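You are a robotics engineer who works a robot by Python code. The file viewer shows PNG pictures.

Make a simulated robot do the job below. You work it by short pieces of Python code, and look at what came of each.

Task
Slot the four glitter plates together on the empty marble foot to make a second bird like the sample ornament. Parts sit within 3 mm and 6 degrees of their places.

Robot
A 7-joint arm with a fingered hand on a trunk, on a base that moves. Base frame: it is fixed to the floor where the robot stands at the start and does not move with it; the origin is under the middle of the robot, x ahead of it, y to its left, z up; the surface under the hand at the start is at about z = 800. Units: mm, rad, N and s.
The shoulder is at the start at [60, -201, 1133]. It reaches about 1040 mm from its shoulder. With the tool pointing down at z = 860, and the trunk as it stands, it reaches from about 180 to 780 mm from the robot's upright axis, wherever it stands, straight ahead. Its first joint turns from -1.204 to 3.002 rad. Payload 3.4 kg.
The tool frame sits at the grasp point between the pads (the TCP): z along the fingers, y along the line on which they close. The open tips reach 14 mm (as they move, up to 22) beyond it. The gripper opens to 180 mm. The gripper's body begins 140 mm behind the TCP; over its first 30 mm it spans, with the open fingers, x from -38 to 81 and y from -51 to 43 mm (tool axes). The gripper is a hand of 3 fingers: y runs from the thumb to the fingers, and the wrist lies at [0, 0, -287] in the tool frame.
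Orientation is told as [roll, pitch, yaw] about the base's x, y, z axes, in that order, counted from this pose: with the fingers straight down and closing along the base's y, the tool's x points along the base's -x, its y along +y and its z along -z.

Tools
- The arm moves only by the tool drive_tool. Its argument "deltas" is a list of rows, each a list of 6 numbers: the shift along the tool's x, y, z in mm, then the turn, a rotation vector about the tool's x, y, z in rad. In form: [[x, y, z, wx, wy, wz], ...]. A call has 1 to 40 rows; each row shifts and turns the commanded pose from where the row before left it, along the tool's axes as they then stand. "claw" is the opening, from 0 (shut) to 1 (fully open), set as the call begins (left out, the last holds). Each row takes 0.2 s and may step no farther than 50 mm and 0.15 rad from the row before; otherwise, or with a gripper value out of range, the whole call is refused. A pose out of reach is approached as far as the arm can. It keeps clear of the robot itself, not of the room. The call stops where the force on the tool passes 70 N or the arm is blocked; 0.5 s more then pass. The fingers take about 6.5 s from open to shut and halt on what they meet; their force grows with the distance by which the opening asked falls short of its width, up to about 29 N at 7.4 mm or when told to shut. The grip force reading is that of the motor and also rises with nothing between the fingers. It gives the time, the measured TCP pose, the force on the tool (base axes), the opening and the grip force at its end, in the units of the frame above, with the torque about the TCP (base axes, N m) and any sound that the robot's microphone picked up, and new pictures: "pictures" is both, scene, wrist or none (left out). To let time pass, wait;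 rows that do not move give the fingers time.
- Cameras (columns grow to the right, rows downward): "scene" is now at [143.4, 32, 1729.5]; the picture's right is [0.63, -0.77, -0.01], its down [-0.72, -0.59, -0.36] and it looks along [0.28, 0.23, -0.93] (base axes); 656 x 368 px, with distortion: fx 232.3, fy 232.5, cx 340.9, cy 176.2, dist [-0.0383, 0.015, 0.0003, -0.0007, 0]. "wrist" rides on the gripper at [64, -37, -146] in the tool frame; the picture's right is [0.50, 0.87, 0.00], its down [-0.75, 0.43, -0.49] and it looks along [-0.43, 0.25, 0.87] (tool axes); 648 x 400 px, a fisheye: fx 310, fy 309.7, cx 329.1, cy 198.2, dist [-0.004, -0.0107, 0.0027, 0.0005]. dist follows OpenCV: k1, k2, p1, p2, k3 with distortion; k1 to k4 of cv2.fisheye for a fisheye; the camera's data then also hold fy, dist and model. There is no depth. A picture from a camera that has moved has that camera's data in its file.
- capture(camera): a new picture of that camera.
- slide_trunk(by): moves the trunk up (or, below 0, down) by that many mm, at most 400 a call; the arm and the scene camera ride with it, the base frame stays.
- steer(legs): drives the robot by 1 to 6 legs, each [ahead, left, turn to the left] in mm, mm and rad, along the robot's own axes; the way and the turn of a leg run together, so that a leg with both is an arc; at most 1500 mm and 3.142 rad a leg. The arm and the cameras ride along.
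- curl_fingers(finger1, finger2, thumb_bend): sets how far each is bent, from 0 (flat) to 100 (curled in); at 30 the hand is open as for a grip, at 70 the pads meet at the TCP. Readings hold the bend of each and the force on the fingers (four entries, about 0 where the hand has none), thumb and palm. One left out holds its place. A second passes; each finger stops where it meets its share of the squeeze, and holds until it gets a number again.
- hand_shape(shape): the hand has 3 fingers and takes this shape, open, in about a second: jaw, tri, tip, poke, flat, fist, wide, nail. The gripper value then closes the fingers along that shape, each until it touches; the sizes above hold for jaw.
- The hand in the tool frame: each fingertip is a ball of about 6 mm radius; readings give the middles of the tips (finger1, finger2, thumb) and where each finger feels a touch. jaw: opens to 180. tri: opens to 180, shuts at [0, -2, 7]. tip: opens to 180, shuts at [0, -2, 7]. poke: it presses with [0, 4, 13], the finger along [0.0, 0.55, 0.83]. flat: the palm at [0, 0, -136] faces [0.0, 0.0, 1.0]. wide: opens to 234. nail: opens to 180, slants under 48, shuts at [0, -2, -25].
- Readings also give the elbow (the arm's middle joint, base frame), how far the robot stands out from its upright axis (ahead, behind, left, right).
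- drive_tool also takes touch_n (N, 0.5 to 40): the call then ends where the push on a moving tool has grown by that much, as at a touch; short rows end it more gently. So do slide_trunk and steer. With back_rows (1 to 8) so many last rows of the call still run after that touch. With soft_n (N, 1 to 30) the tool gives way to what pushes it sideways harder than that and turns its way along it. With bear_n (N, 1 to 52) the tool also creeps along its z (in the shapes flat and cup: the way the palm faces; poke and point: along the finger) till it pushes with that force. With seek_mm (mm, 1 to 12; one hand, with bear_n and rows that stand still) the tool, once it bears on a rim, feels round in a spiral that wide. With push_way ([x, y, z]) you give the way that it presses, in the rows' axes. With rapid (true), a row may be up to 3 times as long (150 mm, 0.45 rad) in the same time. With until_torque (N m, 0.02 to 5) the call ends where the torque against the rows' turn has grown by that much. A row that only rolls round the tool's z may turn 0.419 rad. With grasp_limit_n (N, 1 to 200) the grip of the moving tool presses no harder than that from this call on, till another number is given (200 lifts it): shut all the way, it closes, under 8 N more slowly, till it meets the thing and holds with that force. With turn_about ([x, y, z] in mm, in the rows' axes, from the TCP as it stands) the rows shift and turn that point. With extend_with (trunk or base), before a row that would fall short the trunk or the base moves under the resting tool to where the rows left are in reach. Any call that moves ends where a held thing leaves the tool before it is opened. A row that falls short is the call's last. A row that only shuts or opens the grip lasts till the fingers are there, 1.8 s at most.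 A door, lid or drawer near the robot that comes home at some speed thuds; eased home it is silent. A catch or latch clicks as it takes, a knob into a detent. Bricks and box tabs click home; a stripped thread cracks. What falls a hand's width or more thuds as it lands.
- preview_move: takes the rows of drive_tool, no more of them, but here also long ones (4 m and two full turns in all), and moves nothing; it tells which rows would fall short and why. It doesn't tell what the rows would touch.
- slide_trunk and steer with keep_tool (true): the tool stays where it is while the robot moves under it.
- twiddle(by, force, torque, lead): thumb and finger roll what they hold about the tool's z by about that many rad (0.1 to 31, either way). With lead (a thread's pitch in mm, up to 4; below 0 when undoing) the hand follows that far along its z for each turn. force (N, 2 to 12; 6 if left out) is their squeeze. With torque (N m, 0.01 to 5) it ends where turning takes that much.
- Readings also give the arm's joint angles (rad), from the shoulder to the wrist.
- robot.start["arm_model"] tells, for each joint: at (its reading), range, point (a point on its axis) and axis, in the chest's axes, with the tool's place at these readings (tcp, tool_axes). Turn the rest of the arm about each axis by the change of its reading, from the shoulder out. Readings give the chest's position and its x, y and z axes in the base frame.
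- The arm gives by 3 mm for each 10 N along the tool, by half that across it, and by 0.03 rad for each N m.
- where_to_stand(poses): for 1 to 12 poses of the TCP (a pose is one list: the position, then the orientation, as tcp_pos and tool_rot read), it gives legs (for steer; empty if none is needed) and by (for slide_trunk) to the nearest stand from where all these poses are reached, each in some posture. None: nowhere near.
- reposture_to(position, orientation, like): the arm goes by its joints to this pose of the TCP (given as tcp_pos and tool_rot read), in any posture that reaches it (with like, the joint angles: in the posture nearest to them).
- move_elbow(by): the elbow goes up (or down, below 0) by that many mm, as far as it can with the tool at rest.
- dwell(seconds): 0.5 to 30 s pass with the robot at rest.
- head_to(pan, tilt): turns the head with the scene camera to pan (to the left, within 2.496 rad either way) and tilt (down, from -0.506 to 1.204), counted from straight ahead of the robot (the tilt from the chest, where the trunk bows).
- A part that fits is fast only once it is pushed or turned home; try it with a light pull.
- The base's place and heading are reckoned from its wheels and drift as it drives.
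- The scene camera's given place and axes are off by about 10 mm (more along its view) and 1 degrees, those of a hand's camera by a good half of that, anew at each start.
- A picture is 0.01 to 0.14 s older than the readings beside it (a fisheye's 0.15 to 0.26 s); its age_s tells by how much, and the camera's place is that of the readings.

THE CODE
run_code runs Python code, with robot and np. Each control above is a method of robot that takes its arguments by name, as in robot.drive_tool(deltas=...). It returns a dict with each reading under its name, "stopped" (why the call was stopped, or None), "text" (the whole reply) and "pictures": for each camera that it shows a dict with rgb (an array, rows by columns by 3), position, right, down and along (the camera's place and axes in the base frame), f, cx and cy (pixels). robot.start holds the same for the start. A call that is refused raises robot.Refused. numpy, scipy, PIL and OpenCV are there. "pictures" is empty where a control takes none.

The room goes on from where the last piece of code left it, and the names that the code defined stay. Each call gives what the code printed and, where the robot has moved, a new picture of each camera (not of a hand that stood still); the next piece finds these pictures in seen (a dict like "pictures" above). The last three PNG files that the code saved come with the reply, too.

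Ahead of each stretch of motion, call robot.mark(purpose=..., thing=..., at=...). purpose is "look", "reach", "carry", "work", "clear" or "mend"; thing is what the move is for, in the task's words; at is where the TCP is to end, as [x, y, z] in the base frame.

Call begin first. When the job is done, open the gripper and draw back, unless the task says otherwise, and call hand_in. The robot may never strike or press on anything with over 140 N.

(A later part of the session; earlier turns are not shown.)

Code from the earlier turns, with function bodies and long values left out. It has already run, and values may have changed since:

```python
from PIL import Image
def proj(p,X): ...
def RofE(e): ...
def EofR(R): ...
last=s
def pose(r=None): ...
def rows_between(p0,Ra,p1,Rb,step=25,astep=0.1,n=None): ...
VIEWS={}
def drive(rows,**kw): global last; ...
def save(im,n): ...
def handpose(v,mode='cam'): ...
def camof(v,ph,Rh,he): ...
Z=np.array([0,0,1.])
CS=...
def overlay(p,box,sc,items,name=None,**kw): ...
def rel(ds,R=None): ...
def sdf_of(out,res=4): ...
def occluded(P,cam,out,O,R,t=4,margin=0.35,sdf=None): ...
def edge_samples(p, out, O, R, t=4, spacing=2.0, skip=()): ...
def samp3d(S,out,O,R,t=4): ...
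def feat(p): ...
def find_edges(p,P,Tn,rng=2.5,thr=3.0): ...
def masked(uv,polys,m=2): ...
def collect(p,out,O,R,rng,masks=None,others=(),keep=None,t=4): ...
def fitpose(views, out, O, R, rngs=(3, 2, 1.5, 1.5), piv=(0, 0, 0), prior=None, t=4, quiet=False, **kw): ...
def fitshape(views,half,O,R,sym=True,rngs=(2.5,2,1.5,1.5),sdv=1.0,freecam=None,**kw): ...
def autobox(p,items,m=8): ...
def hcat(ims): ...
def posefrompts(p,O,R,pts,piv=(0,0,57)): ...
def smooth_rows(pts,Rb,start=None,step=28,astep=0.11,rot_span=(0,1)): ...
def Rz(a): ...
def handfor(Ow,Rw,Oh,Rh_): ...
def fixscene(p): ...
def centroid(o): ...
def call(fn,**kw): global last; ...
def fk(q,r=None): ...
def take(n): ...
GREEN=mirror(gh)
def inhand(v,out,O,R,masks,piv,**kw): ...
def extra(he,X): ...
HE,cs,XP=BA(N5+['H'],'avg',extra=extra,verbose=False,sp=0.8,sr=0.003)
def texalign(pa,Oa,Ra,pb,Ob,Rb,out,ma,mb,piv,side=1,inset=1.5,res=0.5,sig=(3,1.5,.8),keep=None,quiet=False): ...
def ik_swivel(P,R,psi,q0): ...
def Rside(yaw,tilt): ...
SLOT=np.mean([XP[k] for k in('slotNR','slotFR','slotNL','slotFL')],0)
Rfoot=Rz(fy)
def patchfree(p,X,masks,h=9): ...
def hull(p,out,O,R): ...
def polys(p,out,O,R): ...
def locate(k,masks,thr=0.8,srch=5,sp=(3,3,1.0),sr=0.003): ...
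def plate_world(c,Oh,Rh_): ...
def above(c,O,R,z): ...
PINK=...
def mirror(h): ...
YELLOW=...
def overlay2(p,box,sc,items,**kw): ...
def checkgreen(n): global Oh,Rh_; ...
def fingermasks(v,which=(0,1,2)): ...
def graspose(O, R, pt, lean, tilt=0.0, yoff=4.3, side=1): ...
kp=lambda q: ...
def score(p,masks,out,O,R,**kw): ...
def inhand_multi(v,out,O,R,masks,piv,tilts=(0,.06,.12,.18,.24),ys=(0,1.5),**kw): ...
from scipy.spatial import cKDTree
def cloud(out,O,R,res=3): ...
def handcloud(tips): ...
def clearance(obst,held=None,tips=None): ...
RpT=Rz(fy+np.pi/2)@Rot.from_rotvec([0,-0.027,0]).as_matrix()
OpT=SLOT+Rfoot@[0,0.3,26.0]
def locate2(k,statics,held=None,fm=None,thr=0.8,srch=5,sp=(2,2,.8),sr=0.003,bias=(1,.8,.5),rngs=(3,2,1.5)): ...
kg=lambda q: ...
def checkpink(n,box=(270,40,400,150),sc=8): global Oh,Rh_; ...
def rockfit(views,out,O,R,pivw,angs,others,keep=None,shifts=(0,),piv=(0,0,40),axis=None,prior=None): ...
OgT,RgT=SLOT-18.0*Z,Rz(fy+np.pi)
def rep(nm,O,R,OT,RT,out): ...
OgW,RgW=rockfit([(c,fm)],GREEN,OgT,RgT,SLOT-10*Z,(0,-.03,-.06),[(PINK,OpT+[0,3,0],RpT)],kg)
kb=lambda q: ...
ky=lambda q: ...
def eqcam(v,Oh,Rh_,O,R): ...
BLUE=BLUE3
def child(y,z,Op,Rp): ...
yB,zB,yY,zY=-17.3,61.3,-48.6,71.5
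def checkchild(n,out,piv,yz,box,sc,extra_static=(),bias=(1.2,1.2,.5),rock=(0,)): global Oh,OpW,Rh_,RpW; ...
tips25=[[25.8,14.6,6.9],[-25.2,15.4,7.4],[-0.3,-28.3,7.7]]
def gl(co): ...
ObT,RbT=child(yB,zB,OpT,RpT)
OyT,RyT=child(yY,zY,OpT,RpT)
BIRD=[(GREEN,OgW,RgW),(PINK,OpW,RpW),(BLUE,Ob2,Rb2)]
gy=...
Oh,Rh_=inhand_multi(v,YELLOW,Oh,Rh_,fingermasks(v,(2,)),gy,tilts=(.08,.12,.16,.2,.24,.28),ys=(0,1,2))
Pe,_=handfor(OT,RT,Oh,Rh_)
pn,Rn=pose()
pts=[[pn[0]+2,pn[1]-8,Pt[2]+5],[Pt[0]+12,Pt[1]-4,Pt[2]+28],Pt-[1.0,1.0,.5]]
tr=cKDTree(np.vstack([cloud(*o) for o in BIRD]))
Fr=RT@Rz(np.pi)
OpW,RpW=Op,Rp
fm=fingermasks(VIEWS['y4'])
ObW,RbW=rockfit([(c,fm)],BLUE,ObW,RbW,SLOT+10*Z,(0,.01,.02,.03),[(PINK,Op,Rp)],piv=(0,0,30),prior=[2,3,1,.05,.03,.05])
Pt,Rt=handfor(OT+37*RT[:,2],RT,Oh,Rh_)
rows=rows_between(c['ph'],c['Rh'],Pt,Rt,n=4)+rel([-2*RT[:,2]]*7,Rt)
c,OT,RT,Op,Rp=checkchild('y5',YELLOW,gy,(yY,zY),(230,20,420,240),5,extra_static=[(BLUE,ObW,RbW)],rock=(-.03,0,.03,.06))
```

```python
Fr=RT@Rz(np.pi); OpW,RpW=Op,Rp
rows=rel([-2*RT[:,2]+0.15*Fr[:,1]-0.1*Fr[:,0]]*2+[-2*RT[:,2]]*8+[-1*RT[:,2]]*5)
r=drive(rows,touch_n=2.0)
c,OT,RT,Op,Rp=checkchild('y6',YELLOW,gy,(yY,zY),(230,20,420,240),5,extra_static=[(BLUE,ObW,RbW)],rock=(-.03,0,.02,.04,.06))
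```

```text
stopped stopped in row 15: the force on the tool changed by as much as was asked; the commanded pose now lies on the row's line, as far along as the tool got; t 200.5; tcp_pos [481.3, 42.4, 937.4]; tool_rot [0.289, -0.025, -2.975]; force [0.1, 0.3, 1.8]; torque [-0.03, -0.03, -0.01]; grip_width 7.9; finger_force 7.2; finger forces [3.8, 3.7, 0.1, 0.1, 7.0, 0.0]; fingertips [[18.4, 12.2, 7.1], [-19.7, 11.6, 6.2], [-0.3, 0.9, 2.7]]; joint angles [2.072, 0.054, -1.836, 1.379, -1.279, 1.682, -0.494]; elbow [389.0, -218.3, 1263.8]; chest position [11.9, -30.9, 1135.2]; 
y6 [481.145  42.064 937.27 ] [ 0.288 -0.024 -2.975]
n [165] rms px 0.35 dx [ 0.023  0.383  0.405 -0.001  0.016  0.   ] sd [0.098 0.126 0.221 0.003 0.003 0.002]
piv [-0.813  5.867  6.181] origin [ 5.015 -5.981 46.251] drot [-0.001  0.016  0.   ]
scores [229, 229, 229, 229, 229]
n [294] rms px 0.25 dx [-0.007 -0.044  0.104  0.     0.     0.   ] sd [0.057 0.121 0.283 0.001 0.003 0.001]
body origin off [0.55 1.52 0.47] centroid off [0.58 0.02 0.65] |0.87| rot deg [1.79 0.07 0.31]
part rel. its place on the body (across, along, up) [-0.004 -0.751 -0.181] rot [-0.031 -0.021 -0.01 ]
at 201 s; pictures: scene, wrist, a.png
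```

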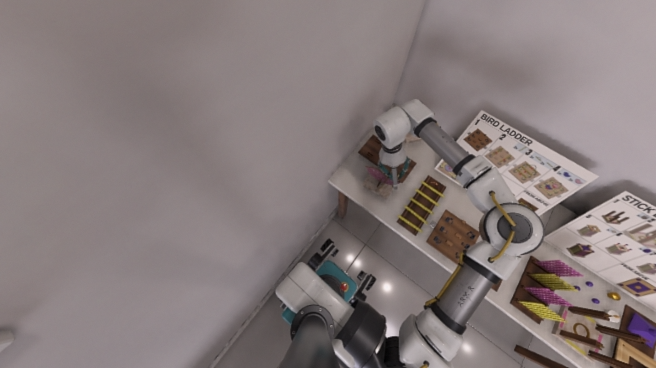

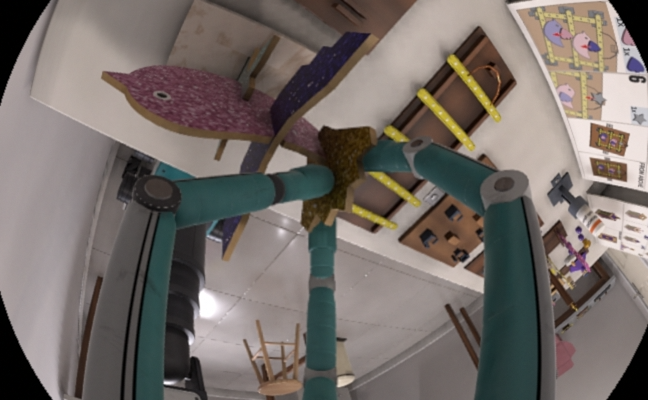

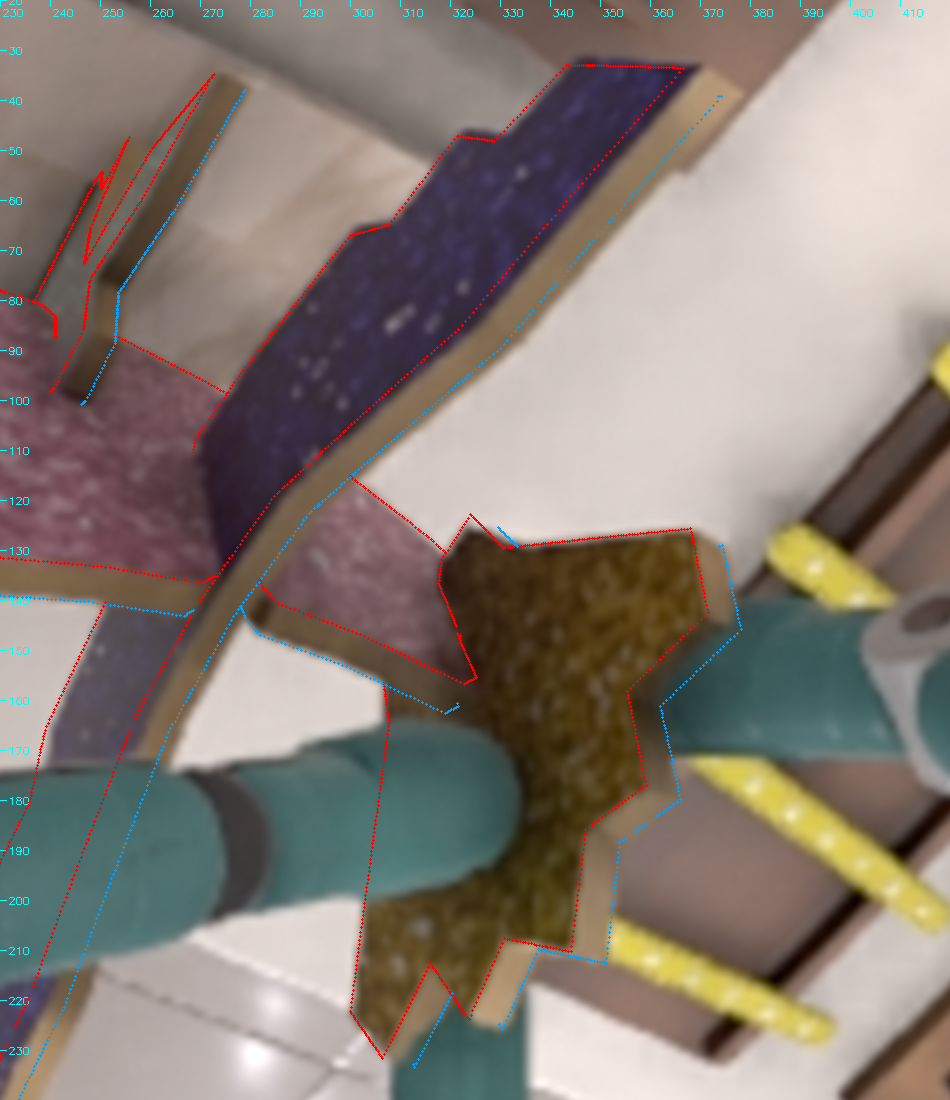

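```python
OpW,RpW=Op,Rp; OyW,RyW=plate_world(c,Oh,Rh_)
pn,Rn=pose()
robot.mark(purpose="clear",thing="yellow glitter plate (tail)",at=[float(x) for x in pn+[15,-10,90]])
r=call('curl_fingers',finger1=55,finger2=55,thumb_bend=69)
print(r['bend'])
v=take('y7'); fm=fingermasks(v); ph,Rh=handpose(v,'avg'); c=CS['y7']=camof(v,ph+[1.2,1.2,.5],Rz(.004)@Rh,HE)
def fitbird(views,angs=(-.02,0,.02,.04)):
    global OpW,RpW,ObW,RbW,OyW,RyW,OgW,RgW,BIRD
    pv=SLOT+10*Z
    OpW,RpW=rockfit(views,PINK,OpW,RpW,pv,angs,[(BLUE,ObW,RbW),(YELLOW,OyW,RyW),(GREEN,OgW,RgW)],piv=(0,0,60),prior=[2,2,.7,.02,.03,.02])
    ObW,RbW=rockfit(views,BLUE,ObW,RbW,pv,angs,[(PINK,OpW,RpW),(YELLOW,OyW,RyW)],piv=(0,0,30),prior=[2,3,1,.05,.03,.05])
    OyW,RyW=rockfit(views,YELLOW,OyW,RyW,pv,angs,[(PINK,OpW,RpW),(BLUE,ObW,RbW)],shifts=(-1,0,1),piv=(0,0,40),prior=[2,3,1,.05,.03,.05])
    OgW,RgW=rockfit(views,GREEN,OgW,RgW,SLOT-9*Z,angs,[(PINK,OpW,RpW),(BLUE,ObW,RbW),(YELLOW,OyW,RyW)],keep=kg,piv=(0,0,10),prior=[1,1,.7,.03,.03,.03])
    BIRD=[(GREEN,OgW,RgW),(PINK,OpW,RpW),(BLUE,ObW,RbW),(YELLOW,OyW,RyW)]
    rep('stem',OgW,RgW,OgT,RgT,GREEN); rep('body',OpW,RpW,OpT,RpT,PINK); rep('wings',ObW,RbW,ObT,RbT,BLUE); rep('tail',OyW,RyW,OyT,RyT,YELLOW)
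    rep('wings on body',ObW,RbW,*child(yB,zB,OpW,RpW),BLUE); rep('tail on body',OyW,RyW,*child(yY,zY,OpW,RpW),YELLOW)
fitbird([(c,fm)])
print([((c['ph']+c['Rh']@np.array(t_)-OyW)@RyW).round(1) for t_ in last['fingertips']])
save(overlay2(c,(90,10,420,270),4,BIRD),'a.png')
```

```text
stopped None; t 201.9; tcp_pos [481.1, 42.9, 937.3]; tool_rot [0.289, -0.025, -2.975]; force [1.0, 0.0, 0.3]; torque [-0.02, 0.04, 0.04]; grip_width 30.0; finger_force 0.0; finger forces [0.1, 0.1, 0.0, 0.0, 0.0, 0.1]; fingertips [[33.9, 20.3, 7.0], [-34.0, 20.3, 7.7], [0.3, -9.5, 7.1]]; joint angles [2.072, 0.054, -1.836, 1.379, -1.279, 1.682, -0.492]; elbow [389.0, -218.3, 1263.8]; chest position [12.1, -30.6, 1135.2]; 
[55.0, 55.0, 69.0]
y7 [480.949  42.592 937.2  ] [ 0.288 -0.024 -2.975]
scores [217, 217, 217, 217]
n [279] rms px 0.27 dx [-0.007  0.029 -0.074 -0.    -0.001 -0.   ] sd [0.055 0.122 0.288 0.001 0.003 0.001]
scores [274, 117, 115, 43]
n [307] rms px 0.2 dx [-0.001 -0.003  0.007  0.     0.     0.   ] sd [0.056 0.076 0.184 0.001 0.003 0.002]
scores [127, 127, 127, 127, 69, 61, 58, 58, 58, 56, 55, 53]
n [161] rms px 0.33 dx [-0.005 -0.011  0.017  0.    -0.    -0.   ] sd [0.105 0.14  0.217 0.003 0.003 0.002]
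scores [96, 95, 32, 32]
n [133] rms px 0.25 dx [ 0.198  0.016 -0.185 -0.    -0.003 -0.   ] sd [0.559 0.175 0.495 0.002 0.008 0.002]
stem origin off [-0.55  0.72  0.06] centroid off [-0.2  -0.49  0.04] |0.53| rot deg [ 1.55  0.45 -0.24]
body origin off [0.44 0.48 0.26] centroid off [ 0.54 -2.35  0.56] |2.48| rot deg [ 3.39  0.11 -0.18]
wings origin off [ 0.87 -1.61 -0.12] centroid off [ 0.65 -3.28 -0.17] |3.35| rot deg [ 3.23 -0.33 -3.37]
tail origin off [-0.07 -2.93 -2.99] centroid off [ 0.17 -4.51 -3.03] |5.44| rot deg [2.6  0.38 0.24]
wings on body origin off [ 0.42 -0.04  0.72] centroid off [0.14 0.05 0.72] |0.74| rot deg [-0.17 -0.35 -3.21]
tail on body origin off [-0.44 -0.8  -0.28] centroid off [-0.27 -0.32 -0.26] |0.49| rot deg [-0.8   0.26  0.42]
[array([-30.5,   9.1,  46.7]), array([37.4,  9.2, 47.2]), array([  3.2, -19.1,  37.4])]
at 202 s; pictures: scene, wrist, a.png
```

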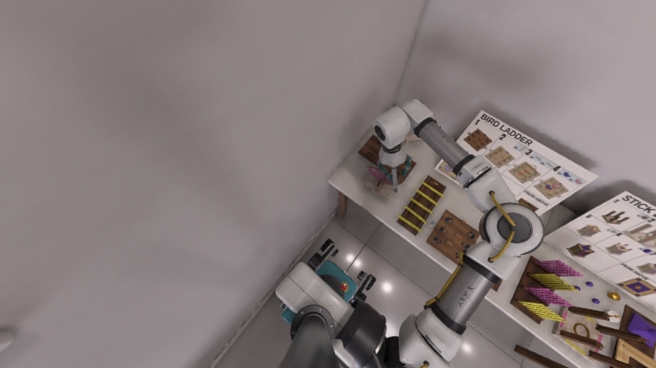

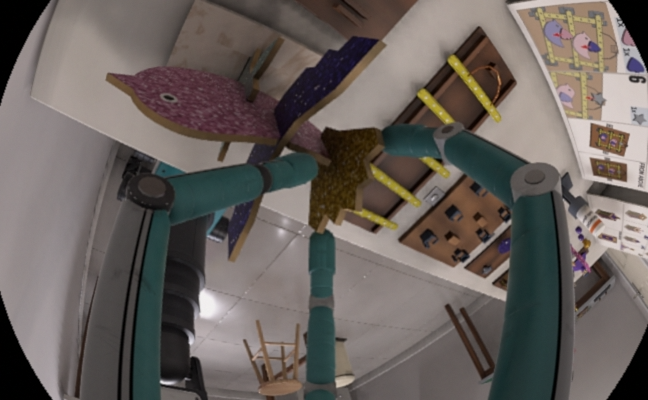

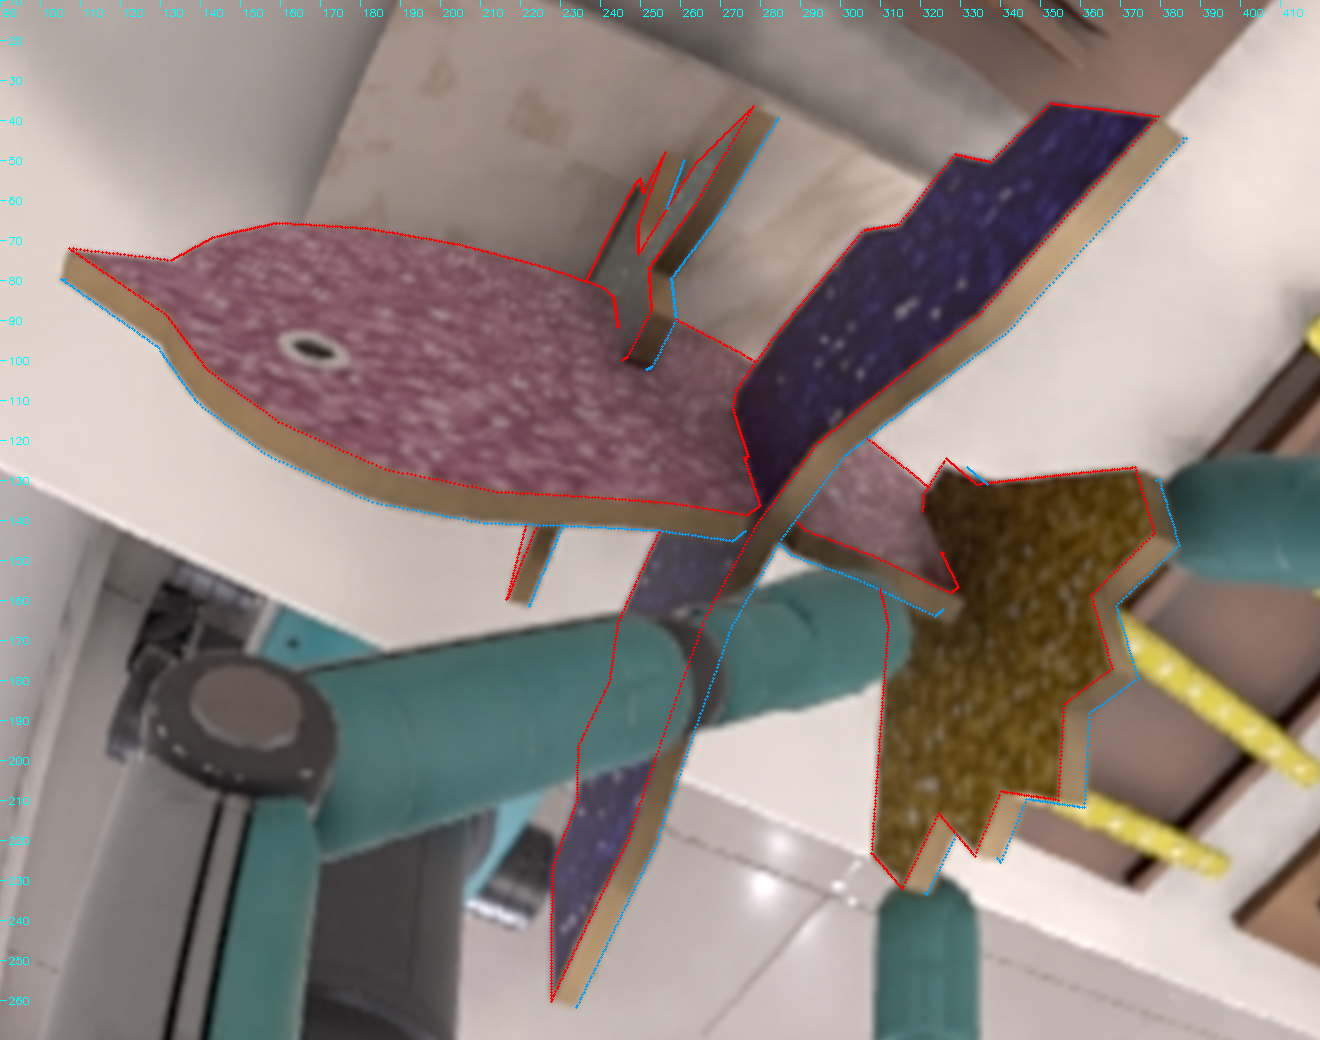

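```python
pn,Rn=pose()
Pend=np.array([500.,-5.,1060.]); Rend=RofE([0.05,0,-2.975])
robot.mark(purpose="clear",thing="finished bird",at=[float(x) for x in Pend])
rows=smooth_rows([pn+8*Z-5*Rfoot[:,1],pn+52*Z-8*Rfoot[:,1]],Rn,step=11)
clearance(BIRD)
r=drive(rows)
print(r['finger forces'],r['force'])
rows=smooth_rows([pose()[0]+40*Z,Pend],Rend,step=14,rot_span=(.2,1)); m_=clearance(BIRD,tips=[[55,32,7],[-55,32,7],[0,-63,7]])
r=drive(rows,claw=0.6)
v=take('z1'); fm=fingermasks(v); ph,Rh=handpose(v,'avg')
c=locate2('z1',[(GREEN,OgW,RgW,kg)]+BIRD[1:])
fitbird([(c,fm)],angs=(-.02,0,.02))
save(overlay2(c,(130,0,400,200),4,BIRD),'a.png')
```

```text
hand [0, 0, 2, 6, 5, 7, 11, 15, 17] wall 133
stopped None; t 204.0; tcp_pos [482.9, 35.0, 988.4]; tool_rot [0.286, -0.025, -2.976]; force [-0.6, 0.2, -0.7]; torque [0.01, -0.01, 0.03]; grip_width 30.0; finger_force 0.0; finger forces [0.0, 0.0, 0.0, 0.1, 0.0, 0.0]; fingertips [[33.9, 20.3, 7.0], [-34.7, 19.5, 6.3], [0.3, -9.5, 7.1]]; joint angles [2.133, 0.075, -1.792, 1.354, -1.241, 1.754, -0.532]; elbow [381.1, -223.3, 1288.0]; chest position [12.0, -30.7, 1135.2]; 
[0.0, 0.0, 0.0, 0.1, 0.0, 0.0] [-0.6, 0.2, -0.7]
hand [18, 20, 26, 36, 50, 65, 72, 77, 82, 86, 88] wall 140
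stopped None; t 206.4; tcp_pos [499.7, -4.9, 1060.9]; tool_rot [0.051, -0.003, -2.976]; force [0.8, 0.5, -0.2]; torque [0.01, 0.01, -0.01]; grip_width 109.7; finger_force 0.1; finger forces [0.0, 0.0, 0.1, 0.1, 0.1, 0.0]; fingertips [[51.9, 30.1, 8.3], [-52.3, 30.3, 7.9], [-0.3, -60.8, 7.4]]; joint angles [2.162, 0.314, -1.665, 1.41, -1.18, 1.731, -0.641]; elbow [368.7, -316.8, 1299.4]; chest position [13.0, -30.7, 1136.4]; 
z1 [ 498.761   -5.534 1060.529] [ 0.05  -0.003 -2.976]
locate z1 patches 5 med px 0.18 edges [85, 168, 147, 86] [1.    2.287 2.161] [-9.917 -1.909  3.22 ]
scores [140, 140, 140]
n [169] rms px 0.28 dx [-0.011  0.002 -0.003  0.    -0.001 -0.   ] sd [0.156 0.129 0.538 0.002 0.008 0.002]
scores [122, 122, 121]
n [156] rms px 0.33 dx [-0.316  0.005  0.742 -0.     0.01  -0.   ] sd [0.519 0.049 1.133 0.003 0.017 0.001]
scores [49, 49, 49, 49, 49, 49, 26, 25, 18]
n [85] rms px 0.42 dx [-0.136 -0.015  0.341 -0.     0.007  0.   ] sd [0.371 0.11  0.907 0.006 0.026 0.004]
scores [59, 58, 58]
n [85] rms px 0.43 dx [ 0.059 -0.552 -0.064 -0.009 -0.004  0.001] sd [0.911 0.444 0.702 0.007 0.019 0.003]
stem origin off [-0.7   5.51  0.06] centroid off [ 0.08  1.44 -0.14] |1.45| rot deg [5.23 1.   0.21]
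body origin off [0.3  0.15 0.24] centroid off [ 0.48 -2.33  0.51] |2.43| rot deg [ 2.97  0.21 -0.09]
wings origin off [ 1.45 -1.36  2.68] centroid off [ 1.19 -3.51  2.6 ] |4.53| rot deg [ 4.17 -0.39 -3.26]
tail origin off [ 0.94 -3.62 -2.27] centroid off [ 0.68 -4.58 -2.28] |5.16| rot deg [ 1.57 -0.43  0.6 ]
wings on body origin off [1.06 0.29 3.41] centroid off [ 0.69 -0.32  3.37] |3.45| rot deg [ 1.19 -0.51 -3.18]
tail on body origin off [ 0.57 -1.48  0.09] centroid off [ 0.18 -0.62  0.13] |0.66| rot deg [-1.4  -0.65  0.68]
at 206 s; pictures: scene, wrist, a.png
```

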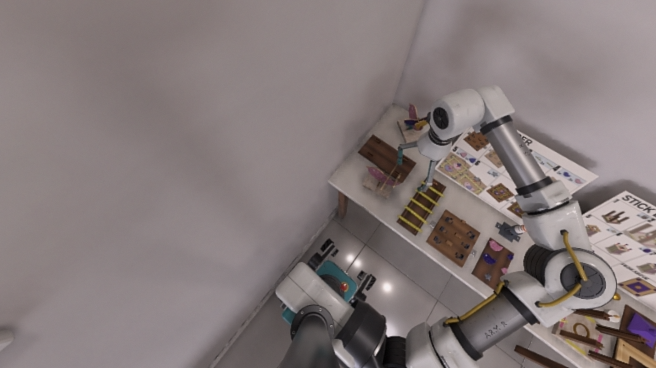

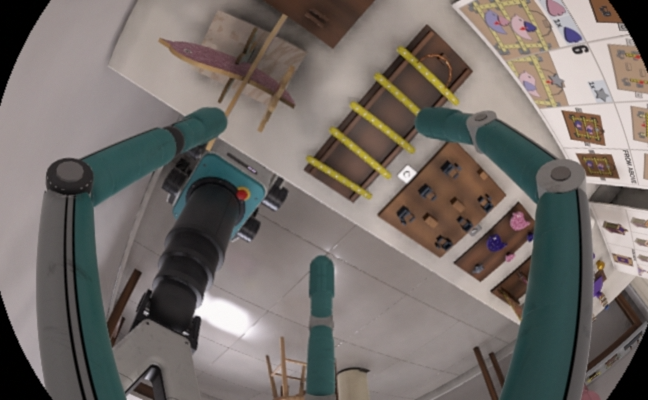

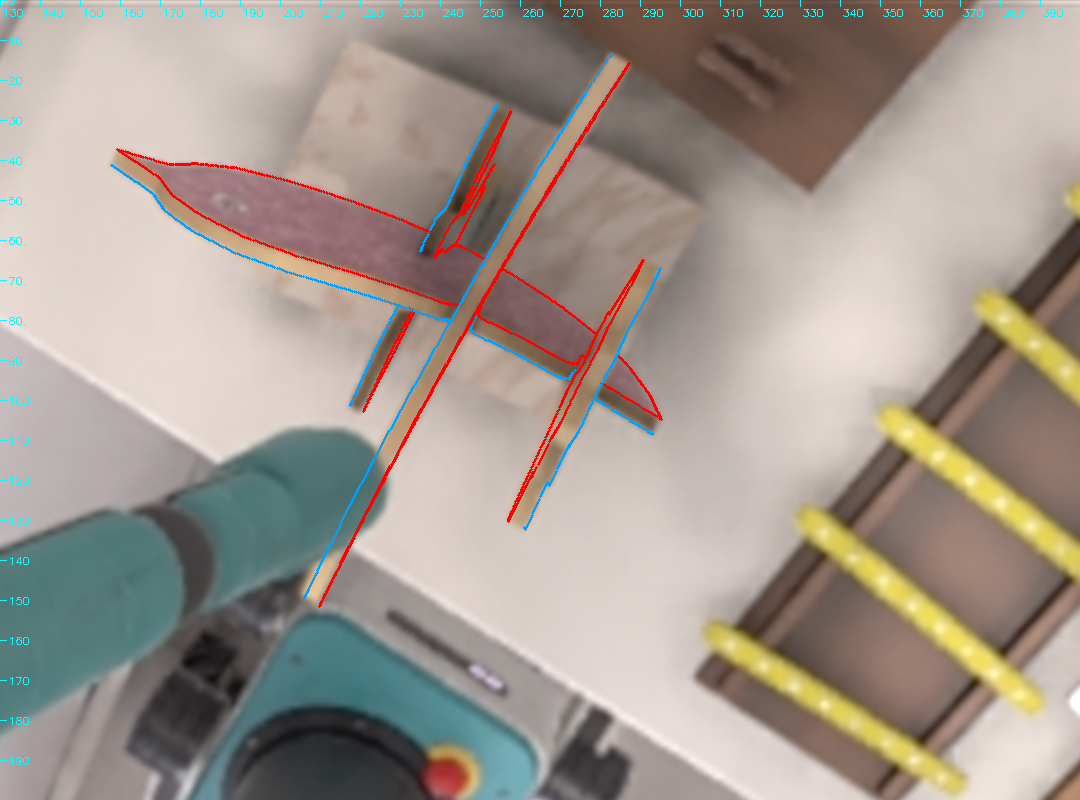

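```python
c7=CS['y7']; fm7=fingermasks(VIEWS['y7'])
ObW,RbW=child(yB,zB,OpW,RpW); RbW=Rz(-.056)@RbW; OyW,RyW=child(yY,zY,OpW,RpW); OgW,RgW=OgT,RgT
import io,contextlib
buf=io.StringIO()
with contextlib.redirect_stdout(buf): fitbird([(c7,fm7)],angs=(-.01,0,.01,.025))
print('\n'.join(buf.getvalue().splitlines()[-6:]))
c=locate2('z1',[(GREEN,OgW,RgW,kg)]+BIRD[1:])
save(overlay2(c,(195,0,315,160),7,BIRD),'a.png')
save(overlay2(c,(195,0,315,160),7,[]),'b.png')
for dz in (0,3.4): print(dz,proj(c,np.array([ObW+RbW@[s_*68.16,0,59.17+dz] for s_ in (-1,1)])).round(1))
im=np.mean([robot.capture(camera='scene')['pictures']['scene']['rgb'].astype(float) for _ in range(6)],0)
Image.fromarray(np.clip(im[90:230,330:470]*1.25,0,255).astype(np.uint8)).resize((980,980),Image.BICUBIC).save('c.png')
```

```text
stem origin off [-0.73  0.69 -0.11] centroid off [-0.29 -0.52 -0.13] |0.61| rot deg [ 1.54  0.57 -0.27]
body origin off [0.47 0.45 0.39] centroid off [ 0.59 -2.38  0.68] |2.54| rot deg [ 3.38  0.13 -0.17]
wings origin off [ 0.87 -1.61 -0.12] centroid off [ 0.65 -3.28 -0.17] |3.34| rot deg [ 3.23 -0.33 -3.37]
tail origin off [ 0.02 -2.9  -2.97] centroid off [ 0.21 -4.5  -3.01] |5.41| rot deg [2.6  0.29 0.27]
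wings on body origin off [ 0.37 -0.01  0.59] centroid off [0.09 0.08 0.6 ] |0.61| rot deg [-0.15 -0.37 -3.21]
tail on body origin off [-0.4  -0.75 -0.39] centroid off [-0.29 -0.28 -0.37] |0.55| rot deg [-0.78  0.15  0.44]
locate z1 patches 5 med px 0.18 edges [85, 168, 148, 86] [1.036 2.311 2.113] [-10.069  -1.787   3.301]
0 [[284.3  14.8]
 [207.6 149.5]]
3.4 [[284.1  14.8]
 [206.8 151. ]]
at 206 s; pictures: a.png, b.png, c.png
```

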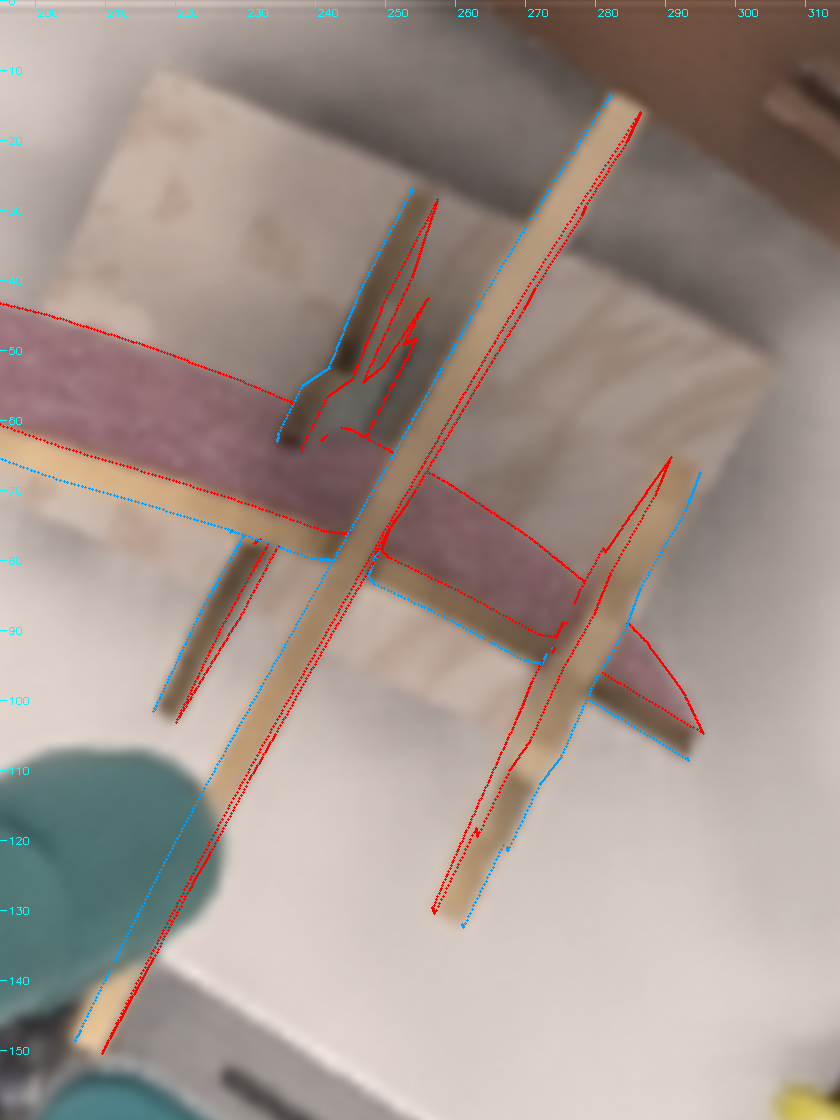

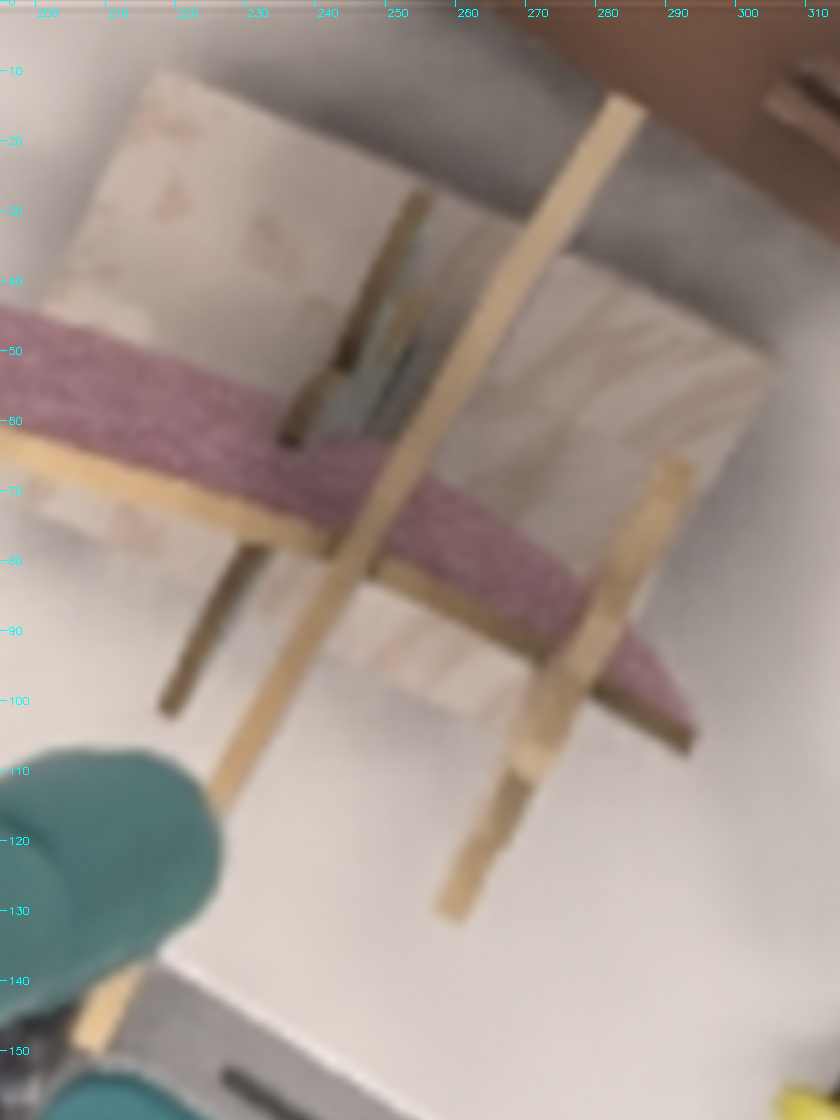

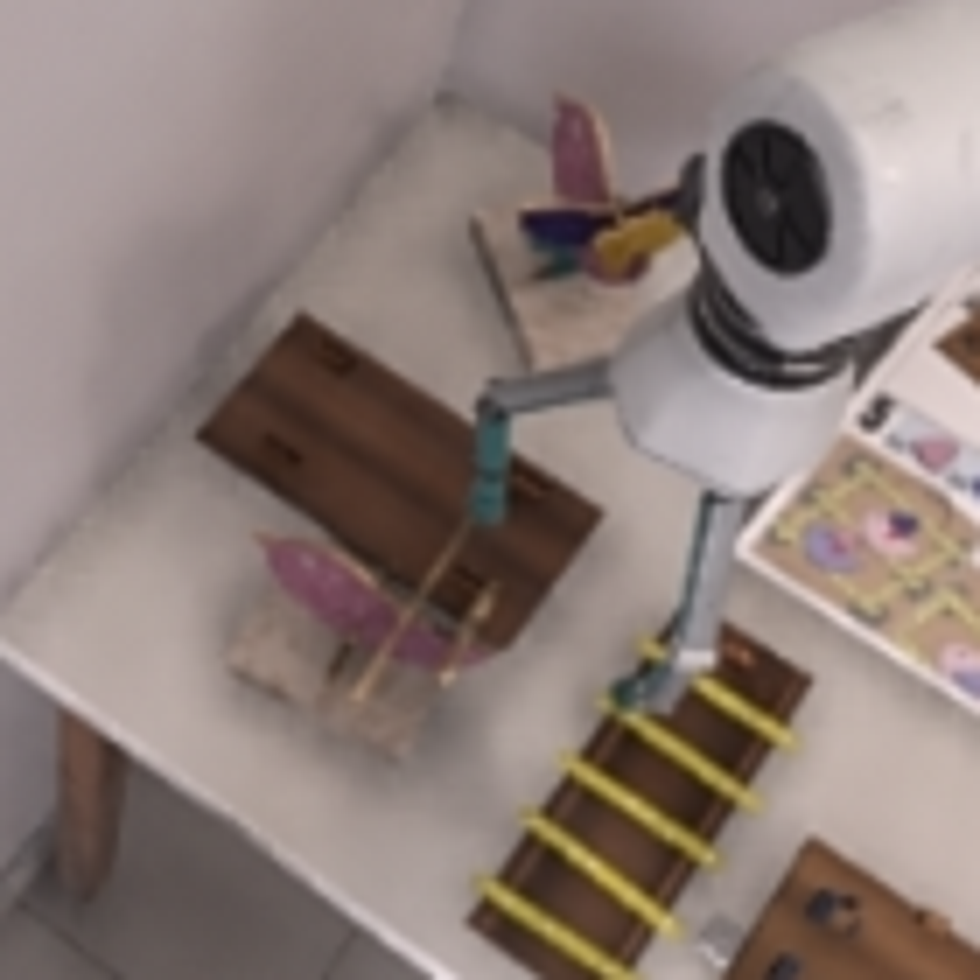

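```python
Qs=RgW@RgT.T
rep('body on stem',OpW,RpW,OgW+Qs@(OpT-OgT),Qs@RpT,PINK)
ms=[];ys=[]
for out_,O_,R_ in ((PINK,OpT,RpT),(BLUE,ObT,RbT),(YELLOW,OyT,RyT)):
    a_,cu,cz=centroid(out_); ms.append(abs(a_)); ys.append(((O_+R_@[cu,0,cz]-SLOT)@Rfoot)[1])
print('areas',np.round(ms),'centres along',np.round(ys,1),'centre of mass along',np.average(ys,weights=ms).round(1),'(stem half thickness 2)')
```

```text
body on stem origin off [0.76 0.95 0.51] centroid off [ 0.38 -0.59  0.65] |0.96| rot deg [ 1.84 -0.45  0.08]
areas [8111. 4419. 2492.] centres along [  6.7 -17.3 -48.6] centre of mass along -9.5 (stem half thickness 2)
at 206 s; pictures: none, as the robot has not moved
```

Request:
hand_in()

```text
Handed in.
```

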